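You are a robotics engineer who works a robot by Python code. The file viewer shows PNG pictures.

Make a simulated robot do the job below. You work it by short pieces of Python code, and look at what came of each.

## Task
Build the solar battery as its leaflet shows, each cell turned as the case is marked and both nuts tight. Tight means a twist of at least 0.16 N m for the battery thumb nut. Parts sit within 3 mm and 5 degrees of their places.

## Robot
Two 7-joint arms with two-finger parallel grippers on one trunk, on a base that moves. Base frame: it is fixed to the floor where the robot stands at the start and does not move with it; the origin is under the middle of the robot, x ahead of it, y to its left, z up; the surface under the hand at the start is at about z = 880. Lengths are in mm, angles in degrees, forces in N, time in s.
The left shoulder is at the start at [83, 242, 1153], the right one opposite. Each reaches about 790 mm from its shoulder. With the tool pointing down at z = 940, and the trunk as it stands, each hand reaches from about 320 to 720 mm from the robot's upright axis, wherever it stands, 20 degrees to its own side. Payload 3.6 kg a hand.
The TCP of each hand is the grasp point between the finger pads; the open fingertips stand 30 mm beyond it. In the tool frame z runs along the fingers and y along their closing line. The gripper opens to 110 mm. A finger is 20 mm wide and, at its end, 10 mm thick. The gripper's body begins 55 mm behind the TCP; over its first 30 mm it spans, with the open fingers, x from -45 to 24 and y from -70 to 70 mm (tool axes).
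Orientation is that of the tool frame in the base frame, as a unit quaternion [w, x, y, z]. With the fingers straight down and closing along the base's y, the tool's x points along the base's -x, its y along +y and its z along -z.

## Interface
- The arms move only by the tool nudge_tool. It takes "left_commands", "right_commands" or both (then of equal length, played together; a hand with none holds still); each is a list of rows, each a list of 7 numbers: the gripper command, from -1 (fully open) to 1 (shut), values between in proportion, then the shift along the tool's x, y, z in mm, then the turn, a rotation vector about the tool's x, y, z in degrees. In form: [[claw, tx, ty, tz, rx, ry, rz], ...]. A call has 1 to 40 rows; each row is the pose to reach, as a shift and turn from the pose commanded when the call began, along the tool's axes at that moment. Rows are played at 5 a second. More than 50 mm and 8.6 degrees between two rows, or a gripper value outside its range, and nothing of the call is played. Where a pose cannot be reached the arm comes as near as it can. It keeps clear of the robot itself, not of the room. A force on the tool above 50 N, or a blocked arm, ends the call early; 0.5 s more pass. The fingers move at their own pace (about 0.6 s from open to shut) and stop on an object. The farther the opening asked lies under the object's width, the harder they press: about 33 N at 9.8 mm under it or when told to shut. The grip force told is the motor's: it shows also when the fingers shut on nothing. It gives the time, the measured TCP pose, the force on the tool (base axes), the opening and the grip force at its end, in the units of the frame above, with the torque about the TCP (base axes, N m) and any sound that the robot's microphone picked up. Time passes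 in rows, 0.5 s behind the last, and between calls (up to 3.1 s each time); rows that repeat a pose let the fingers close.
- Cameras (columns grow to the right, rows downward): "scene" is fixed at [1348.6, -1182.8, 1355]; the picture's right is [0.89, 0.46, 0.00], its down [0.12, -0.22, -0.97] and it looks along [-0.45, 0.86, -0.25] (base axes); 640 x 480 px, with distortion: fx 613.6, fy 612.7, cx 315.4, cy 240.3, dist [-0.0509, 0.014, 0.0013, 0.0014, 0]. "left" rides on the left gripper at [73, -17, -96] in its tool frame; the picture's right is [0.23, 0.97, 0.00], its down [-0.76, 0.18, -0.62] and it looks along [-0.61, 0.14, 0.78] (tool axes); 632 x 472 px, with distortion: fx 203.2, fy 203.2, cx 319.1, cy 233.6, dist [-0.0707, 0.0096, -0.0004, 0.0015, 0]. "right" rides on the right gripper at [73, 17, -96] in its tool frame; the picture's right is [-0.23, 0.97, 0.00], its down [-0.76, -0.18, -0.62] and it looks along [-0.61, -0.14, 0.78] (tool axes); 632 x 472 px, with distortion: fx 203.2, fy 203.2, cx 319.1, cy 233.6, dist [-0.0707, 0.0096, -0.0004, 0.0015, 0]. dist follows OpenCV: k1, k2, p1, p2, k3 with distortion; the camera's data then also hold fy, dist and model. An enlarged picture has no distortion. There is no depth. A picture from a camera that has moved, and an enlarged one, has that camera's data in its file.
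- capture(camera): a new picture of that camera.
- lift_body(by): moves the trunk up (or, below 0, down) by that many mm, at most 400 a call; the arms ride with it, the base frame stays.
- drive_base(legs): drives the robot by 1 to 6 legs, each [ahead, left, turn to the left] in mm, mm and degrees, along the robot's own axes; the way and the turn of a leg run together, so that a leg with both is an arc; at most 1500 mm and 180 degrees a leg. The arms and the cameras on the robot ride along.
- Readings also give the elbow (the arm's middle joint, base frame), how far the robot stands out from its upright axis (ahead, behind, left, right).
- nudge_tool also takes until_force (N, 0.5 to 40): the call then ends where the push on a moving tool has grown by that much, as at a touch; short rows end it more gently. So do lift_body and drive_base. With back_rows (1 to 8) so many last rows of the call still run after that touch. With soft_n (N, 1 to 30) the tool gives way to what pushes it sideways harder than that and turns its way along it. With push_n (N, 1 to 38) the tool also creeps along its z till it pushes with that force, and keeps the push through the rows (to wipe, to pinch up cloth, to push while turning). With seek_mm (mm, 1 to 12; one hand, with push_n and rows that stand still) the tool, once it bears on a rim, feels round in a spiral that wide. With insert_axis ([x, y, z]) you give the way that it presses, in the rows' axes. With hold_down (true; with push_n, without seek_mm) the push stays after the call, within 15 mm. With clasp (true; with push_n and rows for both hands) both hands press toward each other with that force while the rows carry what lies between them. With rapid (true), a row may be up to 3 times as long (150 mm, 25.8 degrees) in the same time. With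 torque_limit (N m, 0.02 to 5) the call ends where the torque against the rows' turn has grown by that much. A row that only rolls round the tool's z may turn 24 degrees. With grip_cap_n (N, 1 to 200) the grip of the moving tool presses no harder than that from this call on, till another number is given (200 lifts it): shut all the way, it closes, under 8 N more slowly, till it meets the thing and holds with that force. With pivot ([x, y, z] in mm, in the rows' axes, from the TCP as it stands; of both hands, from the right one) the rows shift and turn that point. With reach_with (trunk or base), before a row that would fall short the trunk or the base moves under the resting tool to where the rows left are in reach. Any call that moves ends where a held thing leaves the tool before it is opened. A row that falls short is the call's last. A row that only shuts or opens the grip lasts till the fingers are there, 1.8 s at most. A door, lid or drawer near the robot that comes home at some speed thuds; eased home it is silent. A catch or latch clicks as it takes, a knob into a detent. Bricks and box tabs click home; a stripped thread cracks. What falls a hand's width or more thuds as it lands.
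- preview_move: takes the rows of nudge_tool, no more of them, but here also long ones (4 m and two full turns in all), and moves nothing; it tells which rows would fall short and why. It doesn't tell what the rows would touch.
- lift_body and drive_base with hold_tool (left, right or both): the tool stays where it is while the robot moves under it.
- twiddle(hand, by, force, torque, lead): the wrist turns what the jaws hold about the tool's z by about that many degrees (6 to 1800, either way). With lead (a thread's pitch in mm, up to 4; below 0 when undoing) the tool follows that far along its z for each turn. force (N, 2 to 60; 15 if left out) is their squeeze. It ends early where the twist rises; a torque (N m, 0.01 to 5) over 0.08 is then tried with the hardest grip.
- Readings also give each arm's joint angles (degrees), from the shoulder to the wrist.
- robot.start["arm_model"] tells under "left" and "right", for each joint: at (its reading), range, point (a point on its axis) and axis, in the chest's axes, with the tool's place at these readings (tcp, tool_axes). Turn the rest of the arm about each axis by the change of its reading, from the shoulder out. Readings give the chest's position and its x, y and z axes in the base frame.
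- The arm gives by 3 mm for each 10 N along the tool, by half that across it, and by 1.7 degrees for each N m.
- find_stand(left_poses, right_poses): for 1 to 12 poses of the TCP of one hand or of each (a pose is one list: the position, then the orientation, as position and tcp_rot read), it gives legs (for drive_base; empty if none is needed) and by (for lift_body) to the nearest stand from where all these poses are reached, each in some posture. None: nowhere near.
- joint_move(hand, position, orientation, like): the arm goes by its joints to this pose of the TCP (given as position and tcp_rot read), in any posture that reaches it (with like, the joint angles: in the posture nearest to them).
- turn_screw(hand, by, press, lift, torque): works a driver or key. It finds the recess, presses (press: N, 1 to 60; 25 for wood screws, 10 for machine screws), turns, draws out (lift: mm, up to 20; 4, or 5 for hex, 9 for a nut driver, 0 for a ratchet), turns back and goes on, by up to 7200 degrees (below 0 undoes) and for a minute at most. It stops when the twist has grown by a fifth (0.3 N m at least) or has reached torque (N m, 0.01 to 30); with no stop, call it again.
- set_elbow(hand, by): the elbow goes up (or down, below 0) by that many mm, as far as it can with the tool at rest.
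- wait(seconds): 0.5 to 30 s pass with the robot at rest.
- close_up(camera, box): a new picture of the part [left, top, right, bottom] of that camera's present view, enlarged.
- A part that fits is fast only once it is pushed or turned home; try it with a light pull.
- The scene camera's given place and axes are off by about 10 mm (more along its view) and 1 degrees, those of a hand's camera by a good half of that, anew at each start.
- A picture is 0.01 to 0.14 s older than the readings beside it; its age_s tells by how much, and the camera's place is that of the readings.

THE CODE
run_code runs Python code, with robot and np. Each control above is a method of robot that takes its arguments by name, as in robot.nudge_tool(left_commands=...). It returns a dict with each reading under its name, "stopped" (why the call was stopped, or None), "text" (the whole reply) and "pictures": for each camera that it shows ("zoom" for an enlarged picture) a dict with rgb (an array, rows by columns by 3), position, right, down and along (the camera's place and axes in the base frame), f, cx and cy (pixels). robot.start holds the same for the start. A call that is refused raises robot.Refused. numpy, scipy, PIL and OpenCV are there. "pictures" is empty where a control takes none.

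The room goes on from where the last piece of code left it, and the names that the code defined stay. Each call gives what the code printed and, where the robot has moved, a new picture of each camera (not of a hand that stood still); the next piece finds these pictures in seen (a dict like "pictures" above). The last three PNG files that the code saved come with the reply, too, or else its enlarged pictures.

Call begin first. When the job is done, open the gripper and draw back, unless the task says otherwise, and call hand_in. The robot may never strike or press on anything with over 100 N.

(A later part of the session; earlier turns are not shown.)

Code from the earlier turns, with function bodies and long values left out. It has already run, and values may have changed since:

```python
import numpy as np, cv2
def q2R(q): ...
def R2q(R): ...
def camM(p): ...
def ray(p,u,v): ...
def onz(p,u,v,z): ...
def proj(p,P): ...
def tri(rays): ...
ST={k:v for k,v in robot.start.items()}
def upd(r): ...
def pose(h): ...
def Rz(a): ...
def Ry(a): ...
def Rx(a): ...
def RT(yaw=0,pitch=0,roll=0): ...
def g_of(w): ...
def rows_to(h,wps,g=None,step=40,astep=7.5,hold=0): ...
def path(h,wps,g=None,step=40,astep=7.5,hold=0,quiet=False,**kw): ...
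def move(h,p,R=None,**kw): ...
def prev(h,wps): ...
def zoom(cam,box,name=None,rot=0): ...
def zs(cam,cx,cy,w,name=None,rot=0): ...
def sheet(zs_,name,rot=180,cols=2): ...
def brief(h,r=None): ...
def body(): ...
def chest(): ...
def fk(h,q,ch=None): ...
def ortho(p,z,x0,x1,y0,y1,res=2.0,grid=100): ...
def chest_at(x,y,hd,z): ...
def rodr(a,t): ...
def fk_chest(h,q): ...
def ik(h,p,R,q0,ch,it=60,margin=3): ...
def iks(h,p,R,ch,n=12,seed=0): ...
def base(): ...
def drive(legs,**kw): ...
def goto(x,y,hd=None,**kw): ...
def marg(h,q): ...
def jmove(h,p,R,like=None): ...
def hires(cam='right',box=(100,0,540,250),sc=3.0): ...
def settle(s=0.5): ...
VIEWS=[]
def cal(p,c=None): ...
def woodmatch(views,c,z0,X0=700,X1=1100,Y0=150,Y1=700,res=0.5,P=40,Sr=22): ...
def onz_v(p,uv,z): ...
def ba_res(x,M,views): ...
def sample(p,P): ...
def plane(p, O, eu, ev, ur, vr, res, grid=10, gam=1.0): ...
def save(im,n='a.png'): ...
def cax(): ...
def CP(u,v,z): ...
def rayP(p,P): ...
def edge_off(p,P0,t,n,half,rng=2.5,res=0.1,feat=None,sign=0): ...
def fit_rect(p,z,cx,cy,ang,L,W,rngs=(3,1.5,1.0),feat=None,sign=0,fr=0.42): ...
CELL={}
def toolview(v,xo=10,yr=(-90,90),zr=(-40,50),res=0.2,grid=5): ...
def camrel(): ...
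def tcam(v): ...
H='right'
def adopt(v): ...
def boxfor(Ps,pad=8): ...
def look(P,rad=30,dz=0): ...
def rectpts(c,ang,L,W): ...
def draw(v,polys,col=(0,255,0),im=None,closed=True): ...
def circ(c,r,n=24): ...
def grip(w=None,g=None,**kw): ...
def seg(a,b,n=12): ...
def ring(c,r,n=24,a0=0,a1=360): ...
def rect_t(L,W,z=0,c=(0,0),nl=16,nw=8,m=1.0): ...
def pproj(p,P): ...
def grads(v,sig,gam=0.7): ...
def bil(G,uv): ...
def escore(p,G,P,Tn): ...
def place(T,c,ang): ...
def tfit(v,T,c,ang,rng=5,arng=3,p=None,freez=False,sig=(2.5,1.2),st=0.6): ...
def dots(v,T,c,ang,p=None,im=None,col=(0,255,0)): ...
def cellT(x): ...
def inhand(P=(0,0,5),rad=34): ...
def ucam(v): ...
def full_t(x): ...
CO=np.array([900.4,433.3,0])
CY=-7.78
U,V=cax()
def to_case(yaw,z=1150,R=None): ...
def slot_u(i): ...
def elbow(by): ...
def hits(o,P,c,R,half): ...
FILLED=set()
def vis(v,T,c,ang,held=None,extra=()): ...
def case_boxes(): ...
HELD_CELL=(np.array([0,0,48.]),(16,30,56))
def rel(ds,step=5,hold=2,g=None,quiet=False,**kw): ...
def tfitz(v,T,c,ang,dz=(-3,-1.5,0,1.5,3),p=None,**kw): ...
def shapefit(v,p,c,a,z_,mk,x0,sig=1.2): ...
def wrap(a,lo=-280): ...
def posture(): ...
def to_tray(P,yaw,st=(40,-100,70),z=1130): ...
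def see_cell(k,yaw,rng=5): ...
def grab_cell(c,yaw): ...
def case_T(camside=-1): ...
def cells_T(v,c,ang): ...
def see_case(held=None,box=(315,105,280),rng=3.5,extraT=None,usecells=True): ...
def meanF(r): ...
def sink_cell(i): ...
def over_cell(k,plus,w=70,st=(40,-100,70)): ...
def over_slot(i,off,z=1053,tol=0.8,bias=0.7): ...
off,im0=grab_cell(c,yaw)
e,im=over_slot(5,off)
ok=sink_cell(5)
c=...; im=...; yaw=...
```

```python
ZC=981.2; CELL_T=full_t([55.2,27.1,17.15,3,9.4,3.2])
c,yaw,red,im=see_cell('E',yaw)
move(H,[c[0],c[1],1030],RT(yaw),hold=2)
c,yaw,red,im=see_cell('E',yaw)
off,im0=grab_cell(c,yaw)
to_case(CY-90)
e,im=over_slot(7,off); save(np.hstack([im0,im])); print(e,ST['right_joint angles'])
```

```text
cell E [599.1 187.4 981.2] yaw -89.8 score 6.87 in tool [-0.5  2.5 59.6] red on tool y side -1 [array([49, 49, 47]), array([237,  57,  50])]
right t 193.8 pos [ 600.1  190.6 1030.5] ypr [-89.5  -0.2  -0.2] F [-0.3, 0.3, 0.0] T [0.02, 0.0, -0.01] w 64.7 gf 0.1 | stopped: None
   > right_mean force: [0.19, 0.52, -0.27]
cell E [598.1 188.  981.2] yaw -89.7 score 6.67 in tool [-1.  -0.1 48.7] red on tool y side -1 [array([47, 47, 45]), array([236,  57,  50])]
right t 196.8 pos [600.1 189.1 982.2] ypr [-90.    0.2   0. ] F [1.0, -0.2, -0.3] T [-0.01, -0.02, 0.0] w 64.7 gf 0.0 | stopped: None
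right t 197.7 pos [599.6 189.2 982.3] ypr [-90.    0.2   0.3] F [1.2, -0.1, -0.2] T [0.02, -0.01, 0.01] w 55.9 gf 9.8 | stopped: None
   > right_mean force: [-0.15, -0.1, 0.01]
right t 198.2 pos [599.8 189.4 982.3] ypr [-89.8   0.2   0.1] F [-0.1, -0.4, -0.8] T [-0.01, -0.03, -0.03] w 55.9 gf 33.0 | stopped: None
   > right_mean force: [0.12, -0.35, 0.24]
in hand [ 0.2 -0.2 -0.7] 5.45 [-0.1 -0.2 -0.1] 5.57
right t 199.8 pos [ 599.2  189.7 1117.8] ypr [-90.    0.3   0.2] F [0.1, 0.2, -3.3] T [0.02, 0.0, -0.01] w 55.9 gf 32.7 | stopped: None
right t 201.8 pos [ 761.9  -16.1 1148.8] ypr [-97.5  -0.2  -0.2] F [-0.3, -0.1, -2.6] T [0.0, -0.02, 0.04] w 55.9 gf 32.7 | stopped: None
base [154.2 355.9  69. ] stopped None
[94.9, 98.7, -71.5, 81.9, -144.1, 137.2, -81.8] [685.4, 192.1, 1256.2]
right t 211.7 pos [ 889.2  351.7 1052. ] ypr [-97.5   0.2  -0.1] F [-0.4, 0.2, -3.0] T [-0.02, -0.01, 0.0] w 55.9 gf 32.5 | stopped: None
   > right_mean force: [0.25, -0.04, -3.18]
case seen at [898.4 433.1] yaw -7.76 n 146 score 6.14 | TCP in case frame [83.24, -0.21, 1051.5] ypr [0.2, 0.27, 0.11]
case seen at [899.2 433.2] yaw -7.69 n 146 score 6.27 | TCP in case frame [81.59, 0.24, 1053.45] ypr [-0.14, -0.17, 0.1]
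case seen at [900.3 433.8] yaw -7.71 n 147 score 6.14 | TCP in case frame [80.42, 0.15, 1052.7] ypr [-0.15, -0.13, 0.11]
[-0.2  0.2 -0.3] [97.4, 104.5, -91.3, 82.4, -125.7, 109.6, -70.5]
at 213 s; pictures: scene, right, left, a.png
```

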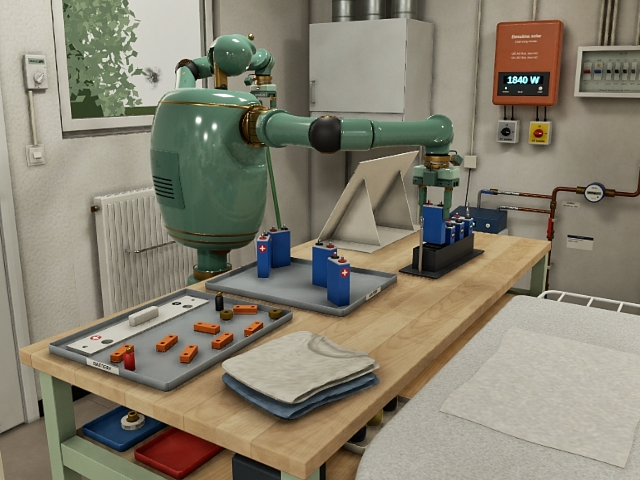

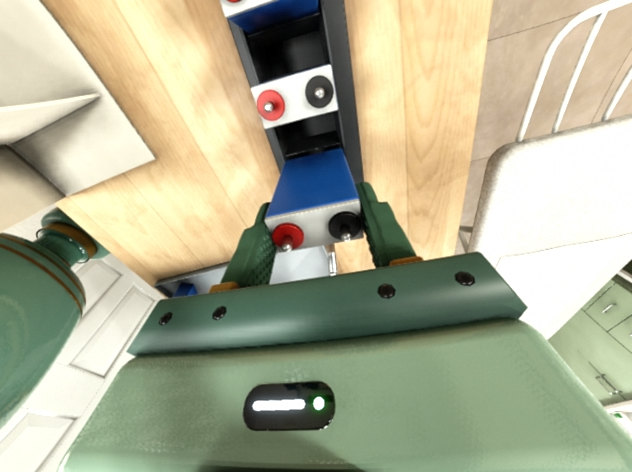

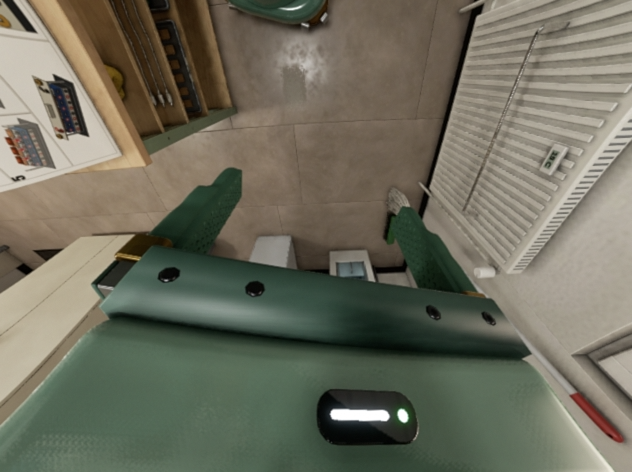

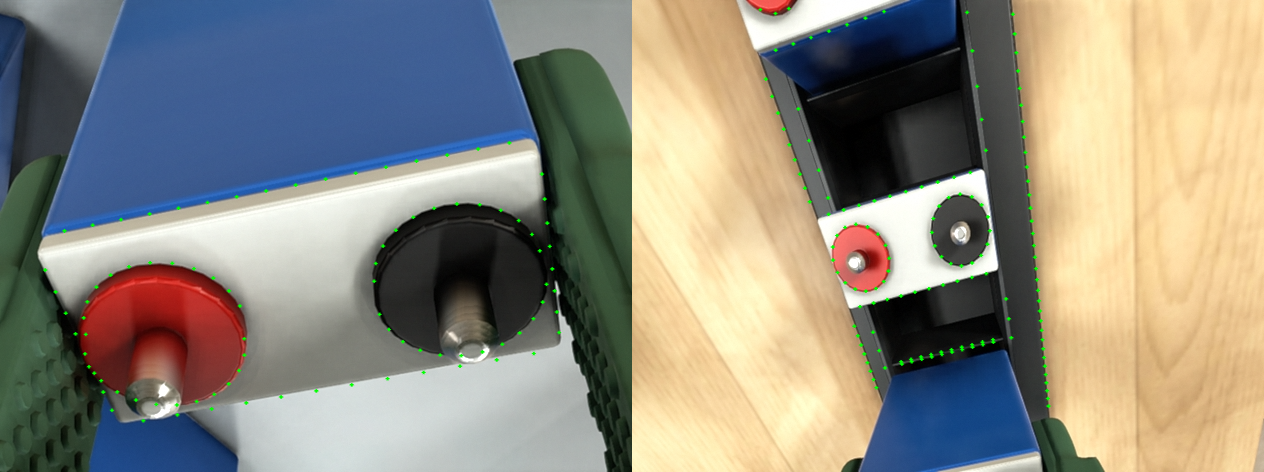

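```python
def sink_cell(i):
    d=np.zeros(2)
    for k,zt in enumerate((1030,1005,980)):
        z0=ST['right_position'][2]
        r=rel([[d[0],d[1],0],[d[0],d[1],zt-z0]],step=4,hold=3,until_force=6,quiet=True); print('  z',ST['right_position'][2],'F',meanF(r),'stop' if r['stopped'] else '')
        if r['stopped']: break
        F=meanF(r)[:2]; d=np.where(np.abs(F)>0.7,0.4*F+0.3*np.sign(F),0).clip(-2,2)
    zt=ST['right_position'][2]
    if not(r['stopped'] and 983<zt<991.5): print('NOT SEATED',zt); return False
    r=rel([0,0,-2.5],step=1,until_force=10); grip(68); rel([0,0,62],step=15,hold=1,quiet=True); FILLED.add(i); return True
ok=sink_cell(7)
if ok:
    c,yaw,im=over_cell('B',False); save(im)
```

```text
z 1030.4 F [-0.4 -2.  -2.7] 
  z 1004.6 F [-1.9  0.1 -3.4] 
  z 986.4 F [-0.3 -0.4 -1.5] stop
right t 221.0 pos [889.1 353.5 986.4] ypr [-97.9   0.1   0.1] F [-0.8, -0.3, 2.1] T [-0.21, 0.02, -0.07] w 55.9 gf 32.2 | stopped: None
   > right_mean force: [-0.72, -1.12, 3.51]
right t 222.5 pos [889.  353.8 986.7] ypr [-97.9  -0.    0. ] F [0.2, 0.0, 0.0] T [0.01, 0.0, 0.0] w 67.5 gf 0.1 | stopped: None
   > right_mean force: [-0.12, -0.12, -0.59]
base [  37.4 -104.5   69.4] stopped None
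right t 229.9 pos [ 706.2   86.4 1129.6] ypr [-100.7    0.2   -0.1] F [1.3, 1.0, 0.7] T [-0.02, -0.01, -0.02] w 67.5 gf 0.0 | stopped: None
[85.1, 80.8, -62.9, 85.0, -143.9, 135.3, -57.0] [595.8, -169.1, 1241.3]
right t 231.0 pos [ 703.    83.2 1040.1] ypr [-100.7   -0.4    0. ] F [-1.3, 0.8, 0.1] T [0.0, 0.01, 0.01] w 70.1 gf 0.0 | stopped: None
   > right_mean force: [0.28, 0.6, -0.49]
cell B [702.6  82.7 981.2] yaw -100.8 score 6.61 in tool [ 0.5  2.6 59.2] red on tool y side 1 [array([221,  53,  45]), array([49, 49, 47])]
at 231 s; pictures: scene, right, left, a.png
```

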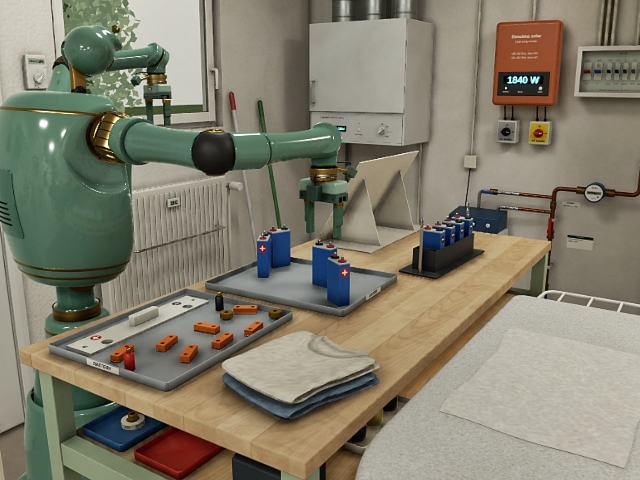

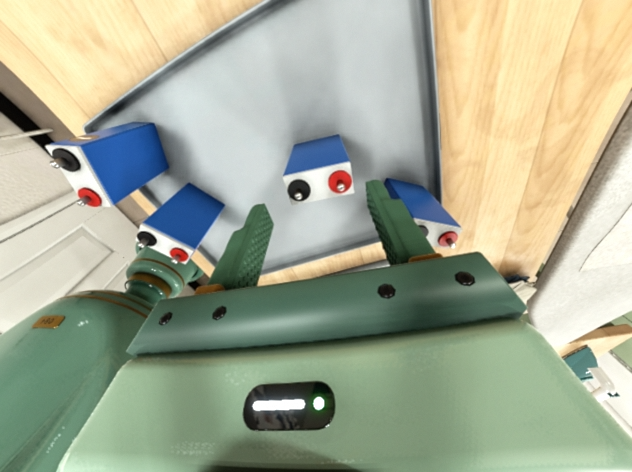

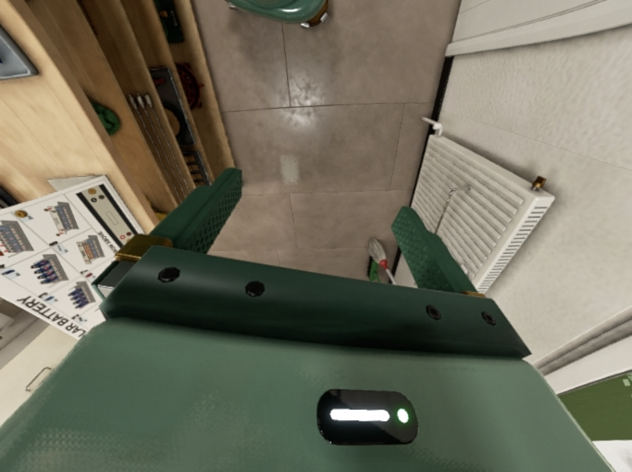

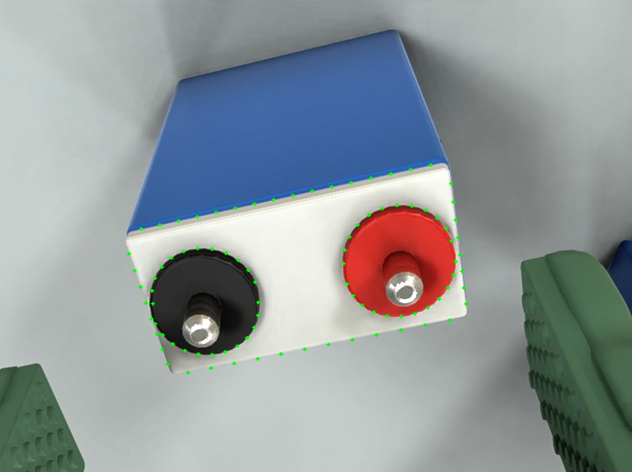

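```python
off,im0=grab_cell(c,yaw)
to_case(CY-90)
e,im=over_slot(2,off,bias=1.2); save(np.hstack([im0,im])); print(e,ST['right_joint angles'])
```

```text
right t 233.8 pos [705.9  84.  982.8] ypr [-100.7    0.2    0. ] F [-0.8, -0.3, 0.3] T [0.01, -0.01, 0.0] w 70.1 gf 0.1 | stopped: None
right t 235.2 pos [706.2  84.2 982.9] ypr [-101.     0.3    0. ] F [-1.1, -0.1, 2.1] T [0.02, 0.0, -0.01] w 56.2 gf 10.2 | stopped: None
   > right_mean force: [-0.35, -0.1, 0.34]
right t 235.4 pos [706.1  84.2 982.9] ypr [-101.     0.2    0.1] F [1.1, 0.4, 2.0] T [0.05, -0.01, -0.02] w 56.2 gf 33.4 | stopped: None
   > right_mean force: [-0.21, 0.01, 0.61]
in hand [ 2.5 -0.4 -1.1] 5.35 [ 2.  -0.2 -0.2] 5.5
right t 237.1 pos [ 705.9   83.7 1118.3] ypr [-101.     0.2   -0.1] F [-0.1, -0.8, -3.0] T [0.04, -0.02, -0.01] w 55.8 gf 32.4 | stopped: None
right t 238.5 pos [ 760.2  -62.6 1148.2] ypr [-97.9  -0.1   0.1] F [0.0, 0.4, -3.8] T [0.0, -0.03, -0.03] w 55.8 gf 32.5 | stopped: None
base [148.5 356.   70. ] stopped None
[83.6, 99.7, -62.2, 82.4, -139.8, 134.0, -79.1] [684.3, 196.5, 1258.6]
elbow [705.1, 312.5, 1295.0] [132.1, 75.0, -120.4, 57.7, -127.5, 122.4, -74.2]
right t 250.2 pos [ 911.2  510.4 1110.1] ypr [-98.  -0.   0.] F [-0.7, 0.0, -3.6] T [0.0, -0.02, 0.0] w 55.8 gf 32.6 | stopped: None
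   > right_mean force: [0.14, 0.24, -3.23]
case seen at [900.5 433.5] yaw -7.56 n 154 score 6.85 | TCP in case frame [-77.73, -0.14, 1110.6] ypr [-0.35, -0.06, 0.06]
case seen at [900.7 433.3] yaw -7.63 n 152 score 6.73 | TCP in case frame [-81.28, -0.1, 1111.02] ypr [0.12, 0.03, 0.04]
right t 253.8 pos [ 912.2  513.3 1053.8] ypr [-98.1   0.2  -0.2] F [-0.3, 0.5, -2.6] T [-0.03, -0.03, -0.03] w 55.8 gf 31.9 | stopped: None
   > right_mean force: [-0.03, 0.06, -3.09]
case seen at [898.4 432.5] yaw -7.67 n 137 score 6.89 | TCP in case frame [-80.75, 0.32, 1053.81] ypr [-0.35, 0.14, -0.08]
[0.3 0.3 0.8] [116.7, 78.7, -117.1, 61.6, -116.1, 104.2, -63.0]
at 254 s; pictures: scene, right, left, a.png
```

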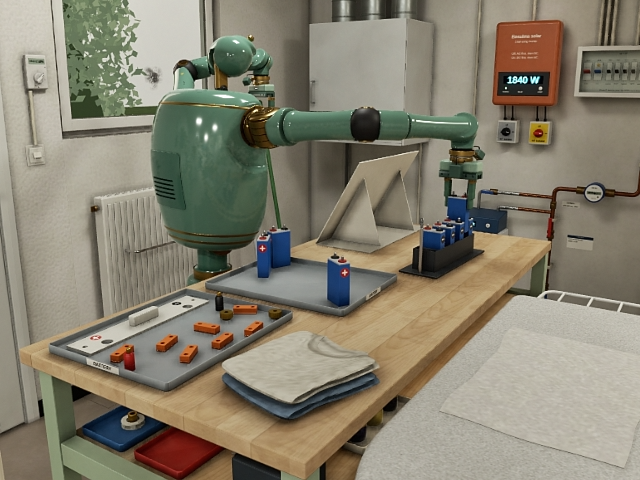

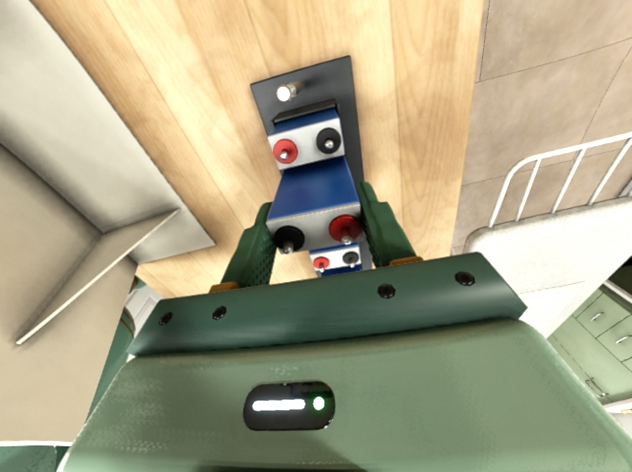

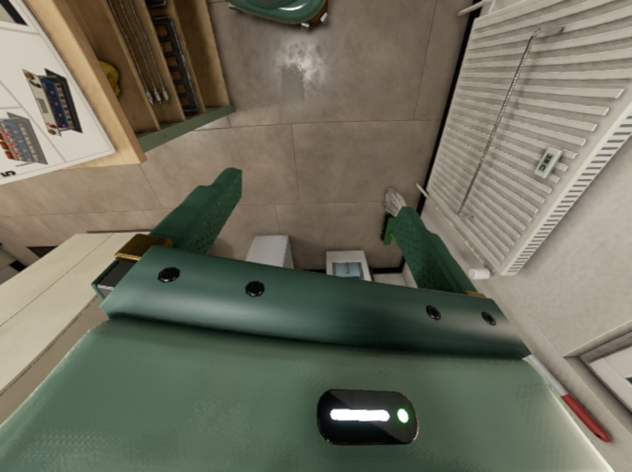

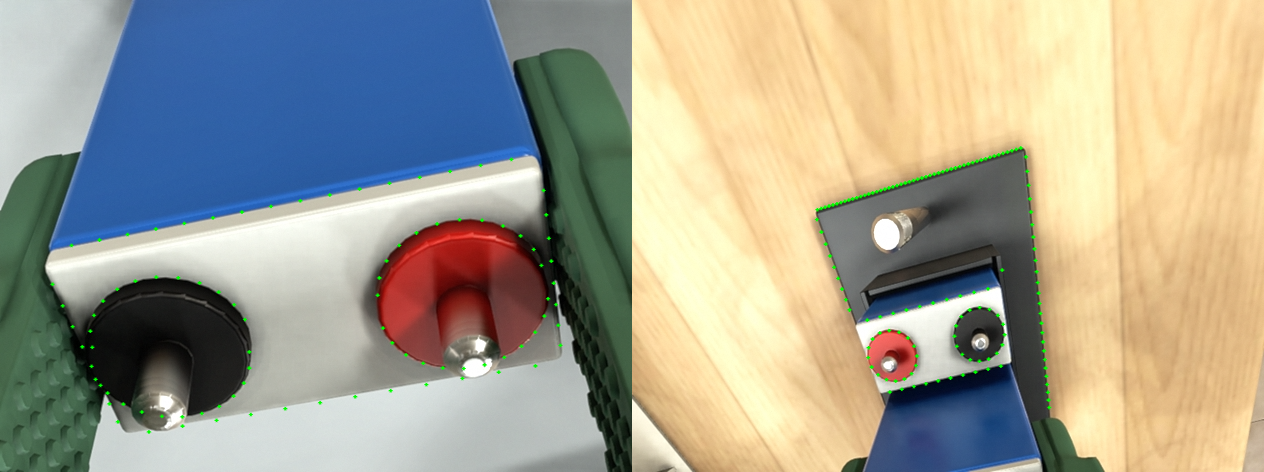

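```python
ok=sink_cell(2)
if ok:
    c,yaw,im=over_cell('H',False); save(im)
```

```text
z 1032.2 F [ 0.1  2.3 -3. ] 
  z 1003.1 F [ 0.8 -0.1 -3.2] 
  z 987.2 F [-0.5 -1.7 -0.7] stop
right t 261.6 pos [912.5 515.2 987.2] ypr [-97.9   0.2   0. ] F [0.4, -1.0, 3.7] T [-0.13, 0.06, 0.07] w 55.8 gf 32.3 | stopped: None
   > right_mean force: [0.49, -1.34, 3.42]
right t 262.5 pos [912.5 515.1 987.1] ypr [-97.9   0.2  -0.2] F [-0.4, 0.4, 0.0] T [0.01, 0.02, 0.0] w 67.8 gf 0.0 | stopped: None
   > right_mean force: [0.08, -0.08, -0.43]
base [  36.5 -110.    69.4] stopped None
right t 270.1 pos [ 789.8  -12.4 1128.9] ypr [-125.6   -0.1   -0.1] F [0.4, 0.9, -1.0] T [-0.01, 0.04, 0.0] w 67.8 gf 0.1 | stopped: None
[129.8, 86.6, -111.3, 68.1, -138.9, 128.4, -50.2] [586.7, -211.4, 1259.3]
right t 271.2 pos [ 791.1  -10.5 1040.1] ypr [-125.3    0.2    0.3] F [-0.2, 0.2, -0.8] T [0.03, -0.05, 0.03] w 69.7 gf 0.0 | stopped: None
   > right_mean force: [0.17, 0.5, -0.74]
cell H [785.9 -12.5 981.2] yaw -125.5 score 6.34 in tool [-1.  -2.5 58.1] red on tool y side 1 [array([189,  34,  26]), array([18, 17, 16])]
at 271 s; pictures: scene, right, left, a.png
```

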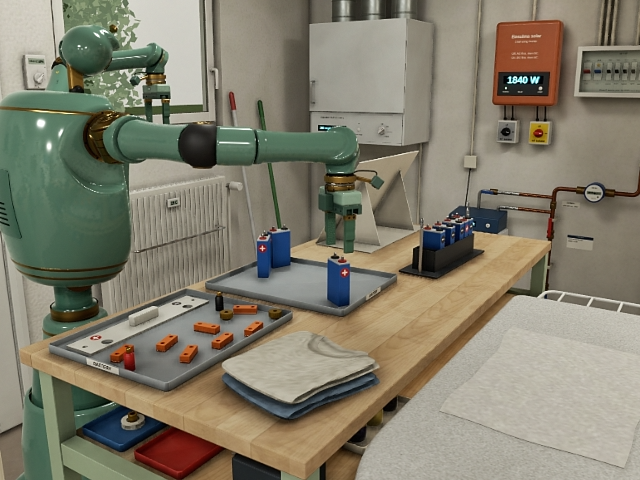

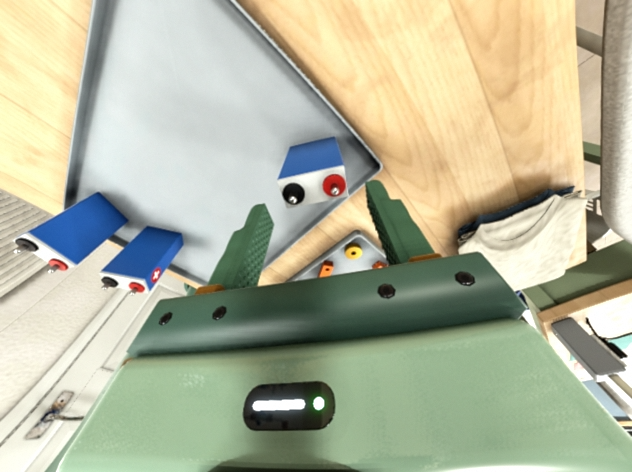

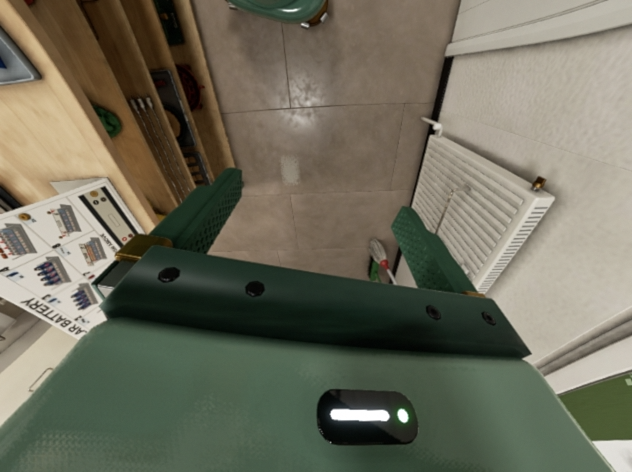

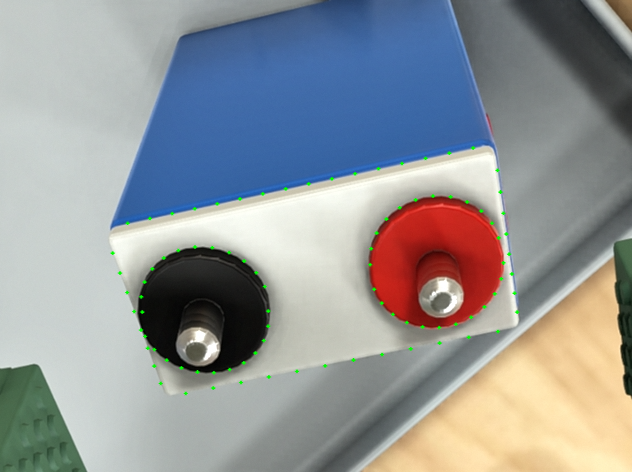

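```python
off,im0=grab_cell(c,yaw)
to_case(CY-90)
e,im=over_slot(4,off,bias=0.9); save(np.hstack([im0,im])); print(e,ST['right_joint angles'])
```

```text
right t 274.1 pos [786.4 -10.2 983.2] ypr [-125.2   -0.2   -0.2] F [0.0, 0.6, 0.1] T [-0.01, 0.02, 0.03] w 69.7 gf 0.1 | stopped: None
right t 275.5 pos [786.8  -9.7 983.5] ypr [-125.7   -0.3   -0.3] F [1.3, -0.1, 1.2] T [0.05, -0.06, 0.0] w 55.8 gf 10.0 | stopped: None
   > right_mean force: [-0.02, -0.09, 0.28]
right t 275.8 pos [786.8  -9.7 983.5] ypr [-125.7   -0.2   -0.2] F [0.0, -0.7, 0.8] T [-0.03, 0.04, 0.04] w 55.8 gf 32.7 | stopped: None
   > right_mean force: [0.84, 0.05, 1.12]
in hand [ 0.5 -0.3 -1.5] 5.59 [ 0.3 -0.3 -1.3] 5.62
right t 277.3 pos [ 786.1  -11.4 1117.9] ypr [-125.7   -0.2   -0.2] F [-0.3, -0.2, -2.9] T [-0.01, 0.02, -0.05] w 55.7 gf 32.2 | stopped: None
right t 278.8 pos [ 759.9  -68.1 1150.6] ypr [-97.5   0.1  -0.1] F [0.7, 0.7, -4.2] T [-0.01, 0.01, -0.01] w 55.7 gf 32.2 | stopped: None
base [155.8 378.9  69.7] stopped None
[123.0, 97.4, -93.9, 81.2, -156.7, 147.1, -90.0] [693.9, 225.4, 1237.6]
elbow [697.2, 248.1, 1290.6] [24.2, 99.4, -11.5, 72.4, -126.3, 123.2, -74.9]
right t 289.6 pos [ 901.7  448.1 1111.8] ypr [-97.9  -0.3  -0. ] F [-0.6, 0.4, -3.3] T [-0.01, 0.04, -0.05] w 55.7 gf 33.1 | stopped: None
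   > right_mean force: [0.28, 0.27, -3.21]
case seen at [900.9 432.6] yaw -7.45 n 256 score 6.52 | TCP in case frame [-13.75, -0.25, 1111.75] ypr [-0.33, -0.24, 0.13]
case seen at [900.9 433.4] yaw -7.47 n 270 score 6.57 | TCP in case frame [-14.79, 0.11, 1111.33] ypr [-0.32, -0.06, -0.33]
right t 293.2 pos [ 902.9  450.1 1053.6] ypr [-97.5   0.1   0.2] F [0.1, -0.4, -3.0] T [-0.01, 0.02, 0.03] w 55.7 gf 32.4 | stopped: None
   > right_mean force: [0.27, 0.02, -4.0]
case seen at [900.4 432.7] yaw -7.64 n 193 score 6.15 | TCP in case frame [-15.38, 0.07, 1053.9] ypr [0.1, 0.21, 0.2]
[0.1 0.1 0.9] [34.9, 97.5, -37.2, 76.0, -113.1, 101.0, -62.7]
at 293 s; pictures: scene, right, left, a.png
```

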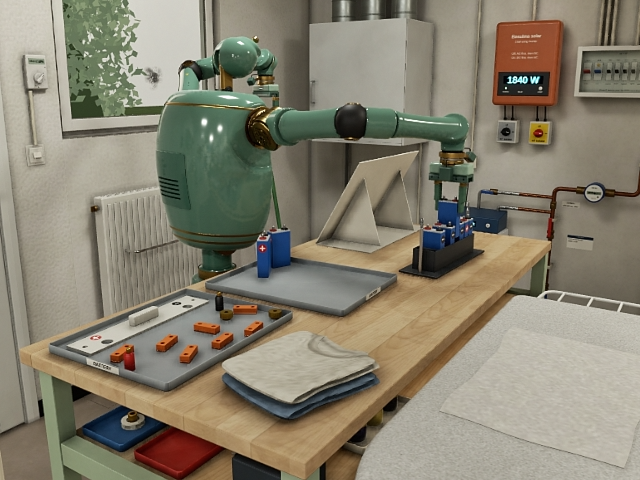

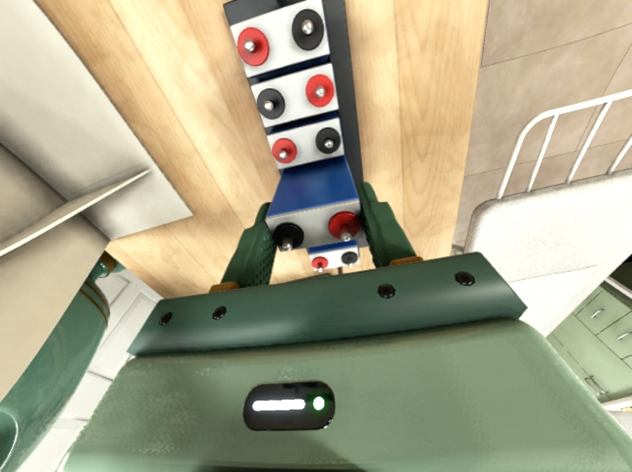

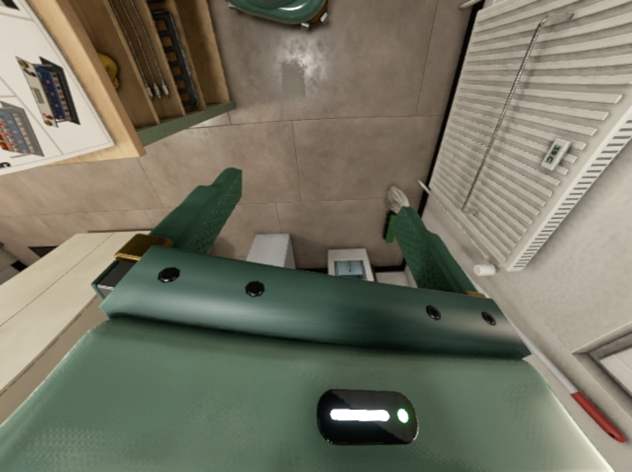

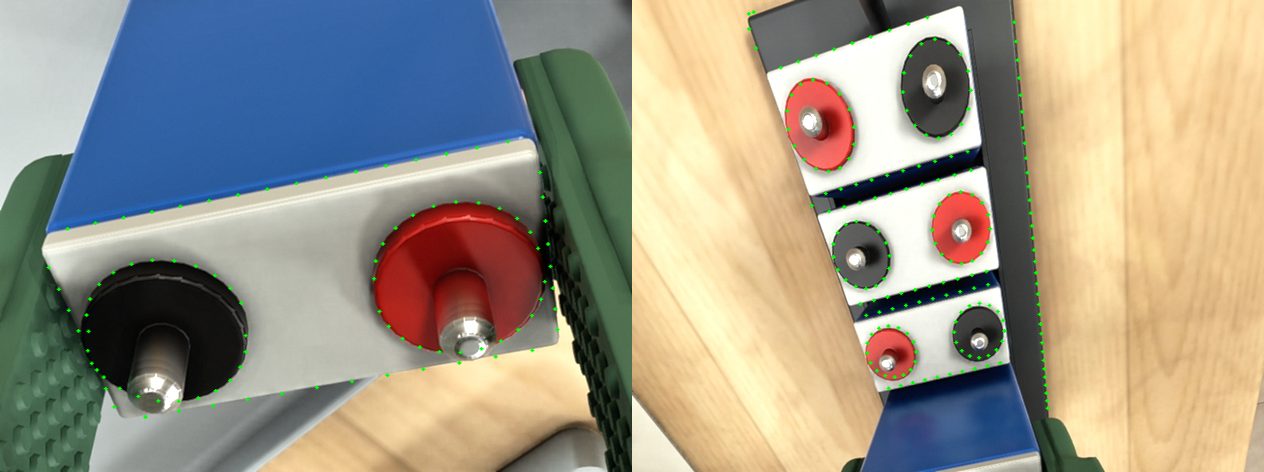

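```python
ok=sink_cell(4)
if ok:
    c,yaw,im=over_cell('F',False,w=68,st=(0,-150,70)); save(im)
```

```text
z 1030.4 F [-0.3 -0.2 -3.2] 
  z 1004.5 F [-1.   0.1 -3.2] 
  z 988.3 F [-0.3 -1.  -1.6] stop
right t 301.1 pos [903.2 449.4 988.2] ypr [-97.7   0.2   0.2] F [1.9, -1.7, 2.7] T [-0.01, 0.11, -0.07] w 55.7 gf 32.2 | stopped: None
   > right_mean force: [0.7, -2.1, 3.04]
right t 302.5 pos [902.8 449.7 988.2] ypr [-97.7   0.2   0.1] F [0.4, 0.2, -0.5] T [0.03, -0.01, -0.01] w 67.8 gf 0.0 | stopped: None
   > right_mean force: [0.1, -0.6, -0.42]
base [   1.6 -151.7   69.6] stopped None
right t 311.2 pos [ 521.5   88.6 1131.8] ypr [-152.6   -0.     0. ] F [-0.1, 0.6, -0.2] T [0.05, -0.05, 0.03] w 67.8 gf 0.0 | stopped: None
elbow [559.9, -189.2, 1245.9] [91.2, 75.9, -70.4, 109.8, -134.2, 132.1, 28.0]
[91.2, 75.9, -70.4, 109.8, -134.2, 132.1, 28.0] [559.9, -189.2, 1245.9]
right t 313.8 pos [ 520.3   86.1 1038.9] ypr [-152.5   -0.     0. ] F [0.2, -0.2, 0.3] T [0.03, -0.01, 0.02] w 67.8 gf 0.1 | stopped: None
   > right_mean force: [-0.17, 0.48, -0.58]
cell F [527.   87.5 981.2] yaw -150.4 score 3.86 in tool [ 6.8  0.8 54.9] red on tool y side 1 [array([146,  17,   9]), array([11, 11,  9])]
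at 314 s; pictures: scene, right, left, a.png
```

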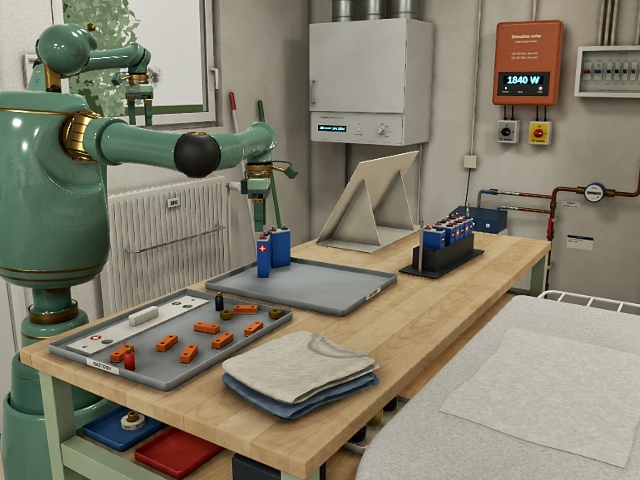

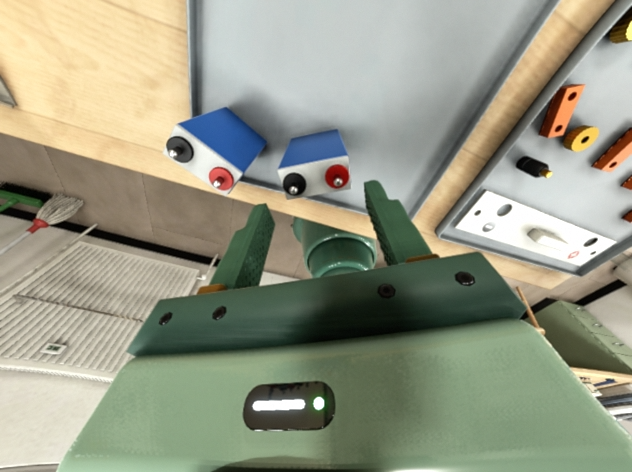

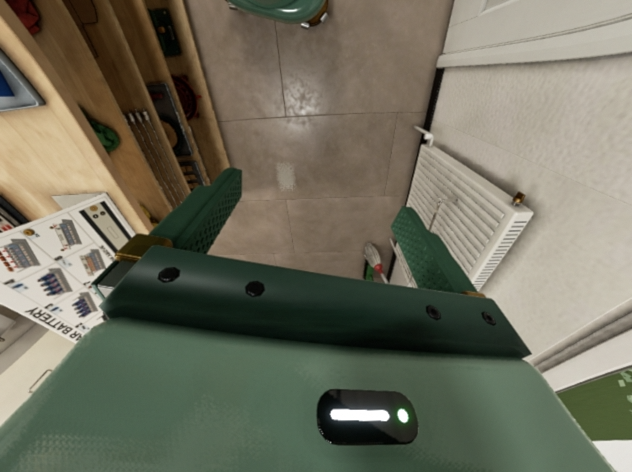

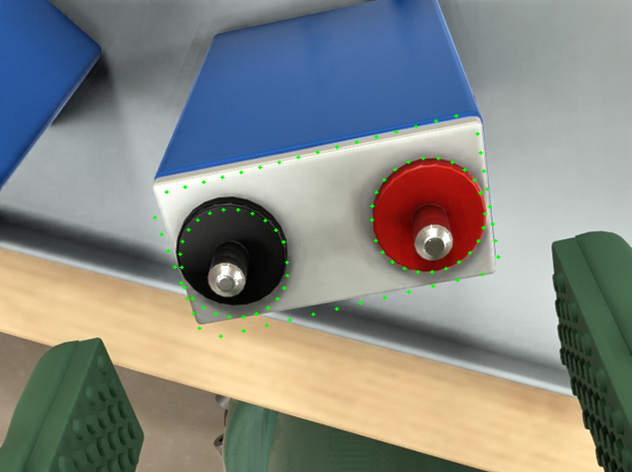

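```python
CELL['F']=(CELL['F'][0],-65.)
c,yaw,red,im0=see_cell('F',-155,rng=6)
move(H,[c[0],c[1],1038],RT(yaw),hold=2)
c,yaw,red,im=see_cell('F',yaw); save(np.hstack([im0,im]))
```

```text
cell F [528.2  87.6 981.2] yaw -154.1 score 5.73 in tool [ 7.9  1.2 54.9] red on tool y side 1 [array([140,  14,  10]), array([15, 15, 15])]
right t 314.6 pos [ 528.    89.5 1040. ] ypr [-154.2   -0.     0. ] F [-0.4, 0.6, -0.2] T [0.02, 0.02, 0.0] w 67.8 gf 0.0 | stopped: None
   > right_mean force: [0.21, 0.54, 0.13]
cell F [527.9  88.4 981.2] yaw -154.0 score 6.3 in tool [-0.5  0.4 57.7] red on tool y side 1 [array([149,  17,  12]), array([13, 12, 12])]
at 315 s; pictures: scene, right, a.png
```

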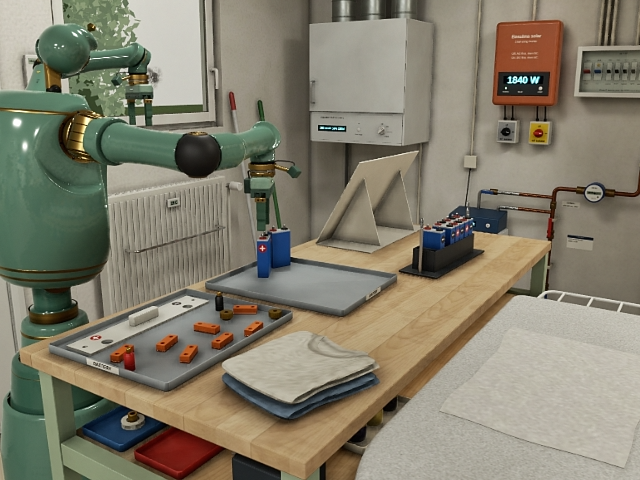

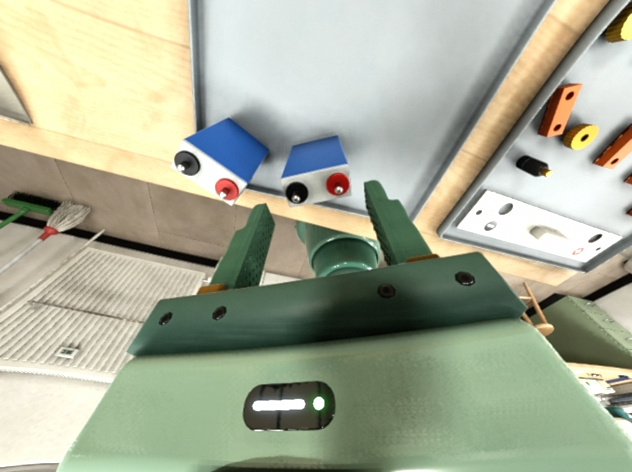

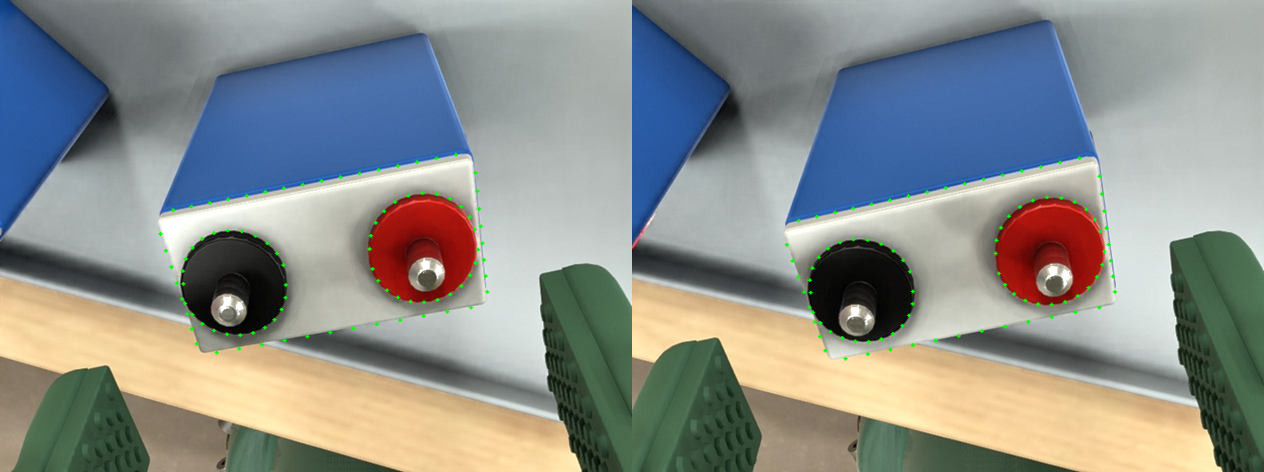

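```python
off,im0=grab_cell(c,yaw)
to_case(CY-90)
e,im=over_slot(6,off,bias=0.9); save(np.hstack([im0,im])); print(e,ST['right_joint angles'])
```

```text
right t 317.3 pos [527.4  87.9 982.5] ypr [-154.2    0.     0.1] F [0.5, 0.9, 0.3] T [0.01, 0.01, 0.0] w 67.8 gf 0.0 | stopped: None
right t 318.6 pos [527.5  87.9 982.5] ypr [-154.2    0.     0.1] F [-0.5, -0.9, -0.3] T [-0.03, 0.12, 0.05] w 56.0 gf 9.5 | stopped: None
   > right_mean force: [-0.16, 0.1, 0.0]
right t 319.1 pos [527.6  88.2 982.5] ypr [-154.1    0.1    0.1] F [0.5, 0.1, 0.3] T [-0.01, 0.02, -0.01] w 56.0 gf 32.5 | stopped: None
   > right_mean force: [-0.28, -0.27, 0.01]
in hand [ 0.2 -0.4 -0.8] 4.91 [-0.3 -0.3  0. ] 5.11
right t 321.3 pos [ 527.2   86.8 1118.6] ypr [-154.1    0.1    0.1] F [-0.6, 0.6, -3.0] T [0.02, 0.02, 0.0] w 56.0 gf 33.2 | stopped: None
right t 323.7 pos [ 722.8 -111.3 1147.3] ypr [-97.9  -0.2   0.1] F [-0.5, -0.1, -2.7] T [-0.04, -0.02, -0.03] w 56.0 gf 32.7 | stopped: None
base [153.6 367.5  69.5] stopped None
[87.0, 99.8, -65.0, 82.4, -140.8, 134.7, -79.7] [688.1, 201.9, 1258.2]
right t 333.0 pos [ 893.4  384.8 1110.2] ypr [-97.7  -0.2   0.1] F [-0.3, 0.0, -3.2] T [0.03, -0.01, 0.01] w 56.0 gf 32.6 | stopped: None
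   > right_mean force: [-0.03, 0.14, -3.34]
case seen at [900.8 433.3] yaw -7.74 n 259 score 6.84 | TCP in case frame [49.11, -1.03, 1110.36] ypr [0.08, -0.16, 0.13]
right t 335.9 pos [ 894.9  385.  1055.1] ypr [-98.    0.1  -0.2] F [0.8, -0.1, -3.3] T [-0.03, -0.03, 0.0] w 56.0 gf 32.8 | stopped: None
   > right_mean force: [0.1, -0.1, -3.7]
case seen at [899.6 432.9] yaw -7.34 n 193 score 7.1 | TCP in case frame [49.52, 0.45, 1053.05] ypr [-0.59, 0.05, -0.24]
[0.6 0.4 0. ] [87.7, 102.4, -83.6, 80.9, -122.4, 108.0, -68.5]
at 336 s; pictures: scene, right, left, a.png
```

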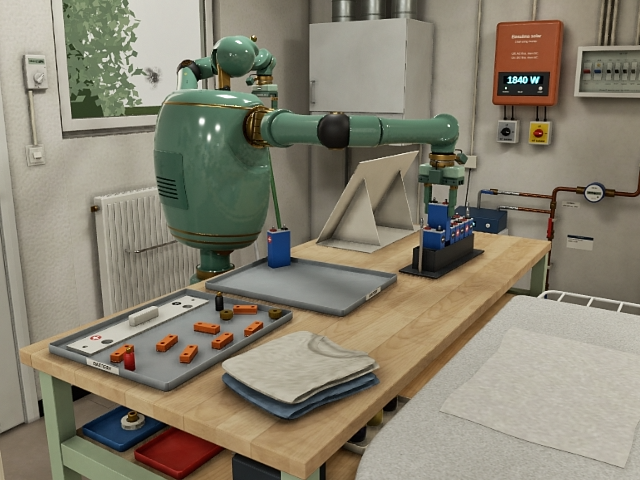

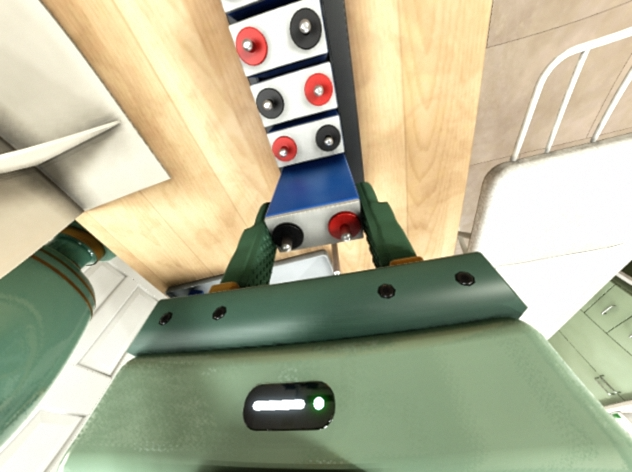

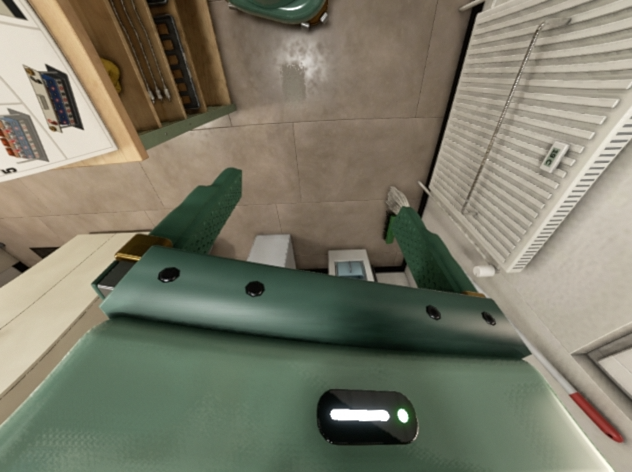

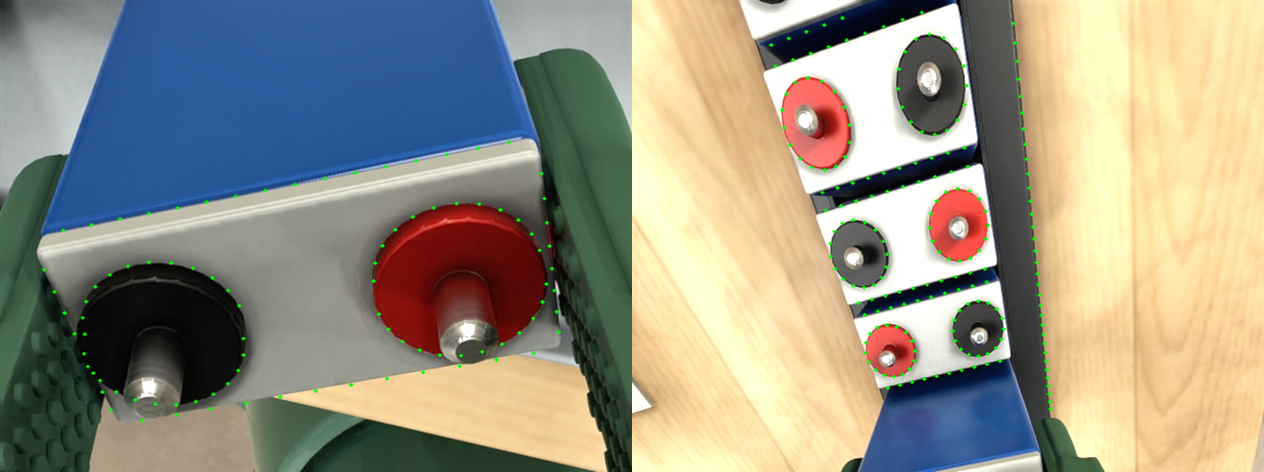

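```python
ok=sink_cell(6)
ims=[]
for k,u in ((0,150),(6,150),(4,150),(1,-150),(2,-150)):
    ims.append(plane(cal(VIEWS[k]),CP(u,0,1030),U,V,(-12,12),(-12,12),0.1,2))
save(np.hstack(ims),'b.png')
if ok:
    CELL['G']=(np.array([520.5,177,ZC]),-117.5)
    c,yaw,im=over_cell('G',False,w=70,st=(20,-80,70)); save(im)
```

```text
z 1032.3 F [-0.8  0.2 -3.4] 
  z 1003.5 F [-0.2  0.2 -3.3] 
  z 985.9 F [ 0.1 -0.5 -0.2] stop
right t 343.7 pos [893.4 386.6 985.8] ypr [-98.    0.2   0. ] F [2.0, -1.4, 3.8] T [0.06, 0.02, -0.01] w 56.0 gf 32.8 | stopped: None
   > right_mean force: [1.07, -0.81, 3.8]
right t 344.8 pos [893.9 387.1 985.4] ypr [-98.    0.4  -0.1] F [0.3, -0.2, -1.0] T [-0.03, -0.03, 0.0] w 67.7 gf 0.0 | stopped: None
   > right_mean force: [0.12, -0.32, -0.34]
base [ 23.4 -75.2  69.6] stopped None
right t 354.4 pos [ 520.4  178.5 1128.4] ypr [152.5  -0.2  -0.1] F [0.3, 0.0, -0.6] T [0.04, -0.01, 0.01] w 67.7 gf 0.1 | stopped: None
[84.9, 70.4, -60.2, 111.0, -141.3, 140.8, 82.3] [582.9, -90.3, 1222.9]
right t 355.6 pos [ 521.2  177.2 1042.4] ypr [152.5   0.3  -0.2] F [0.6, 0.1, 0.6] T [0.0, -0.01, -0.01] w 70.3 gf 0.0 | stopped: None
   > right_mean force: [0.07, 0.66, -0.59]
cell G [519.9 175.9 981.2] yaw -208.3 score 6.65 in tool [-1.7  0.5 60.3] red on tool y side 1 [array([223,  89,  83]), array([112, 113, 113])]
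at 356 s; pictures: scene, right, left, b.png, a.png
```

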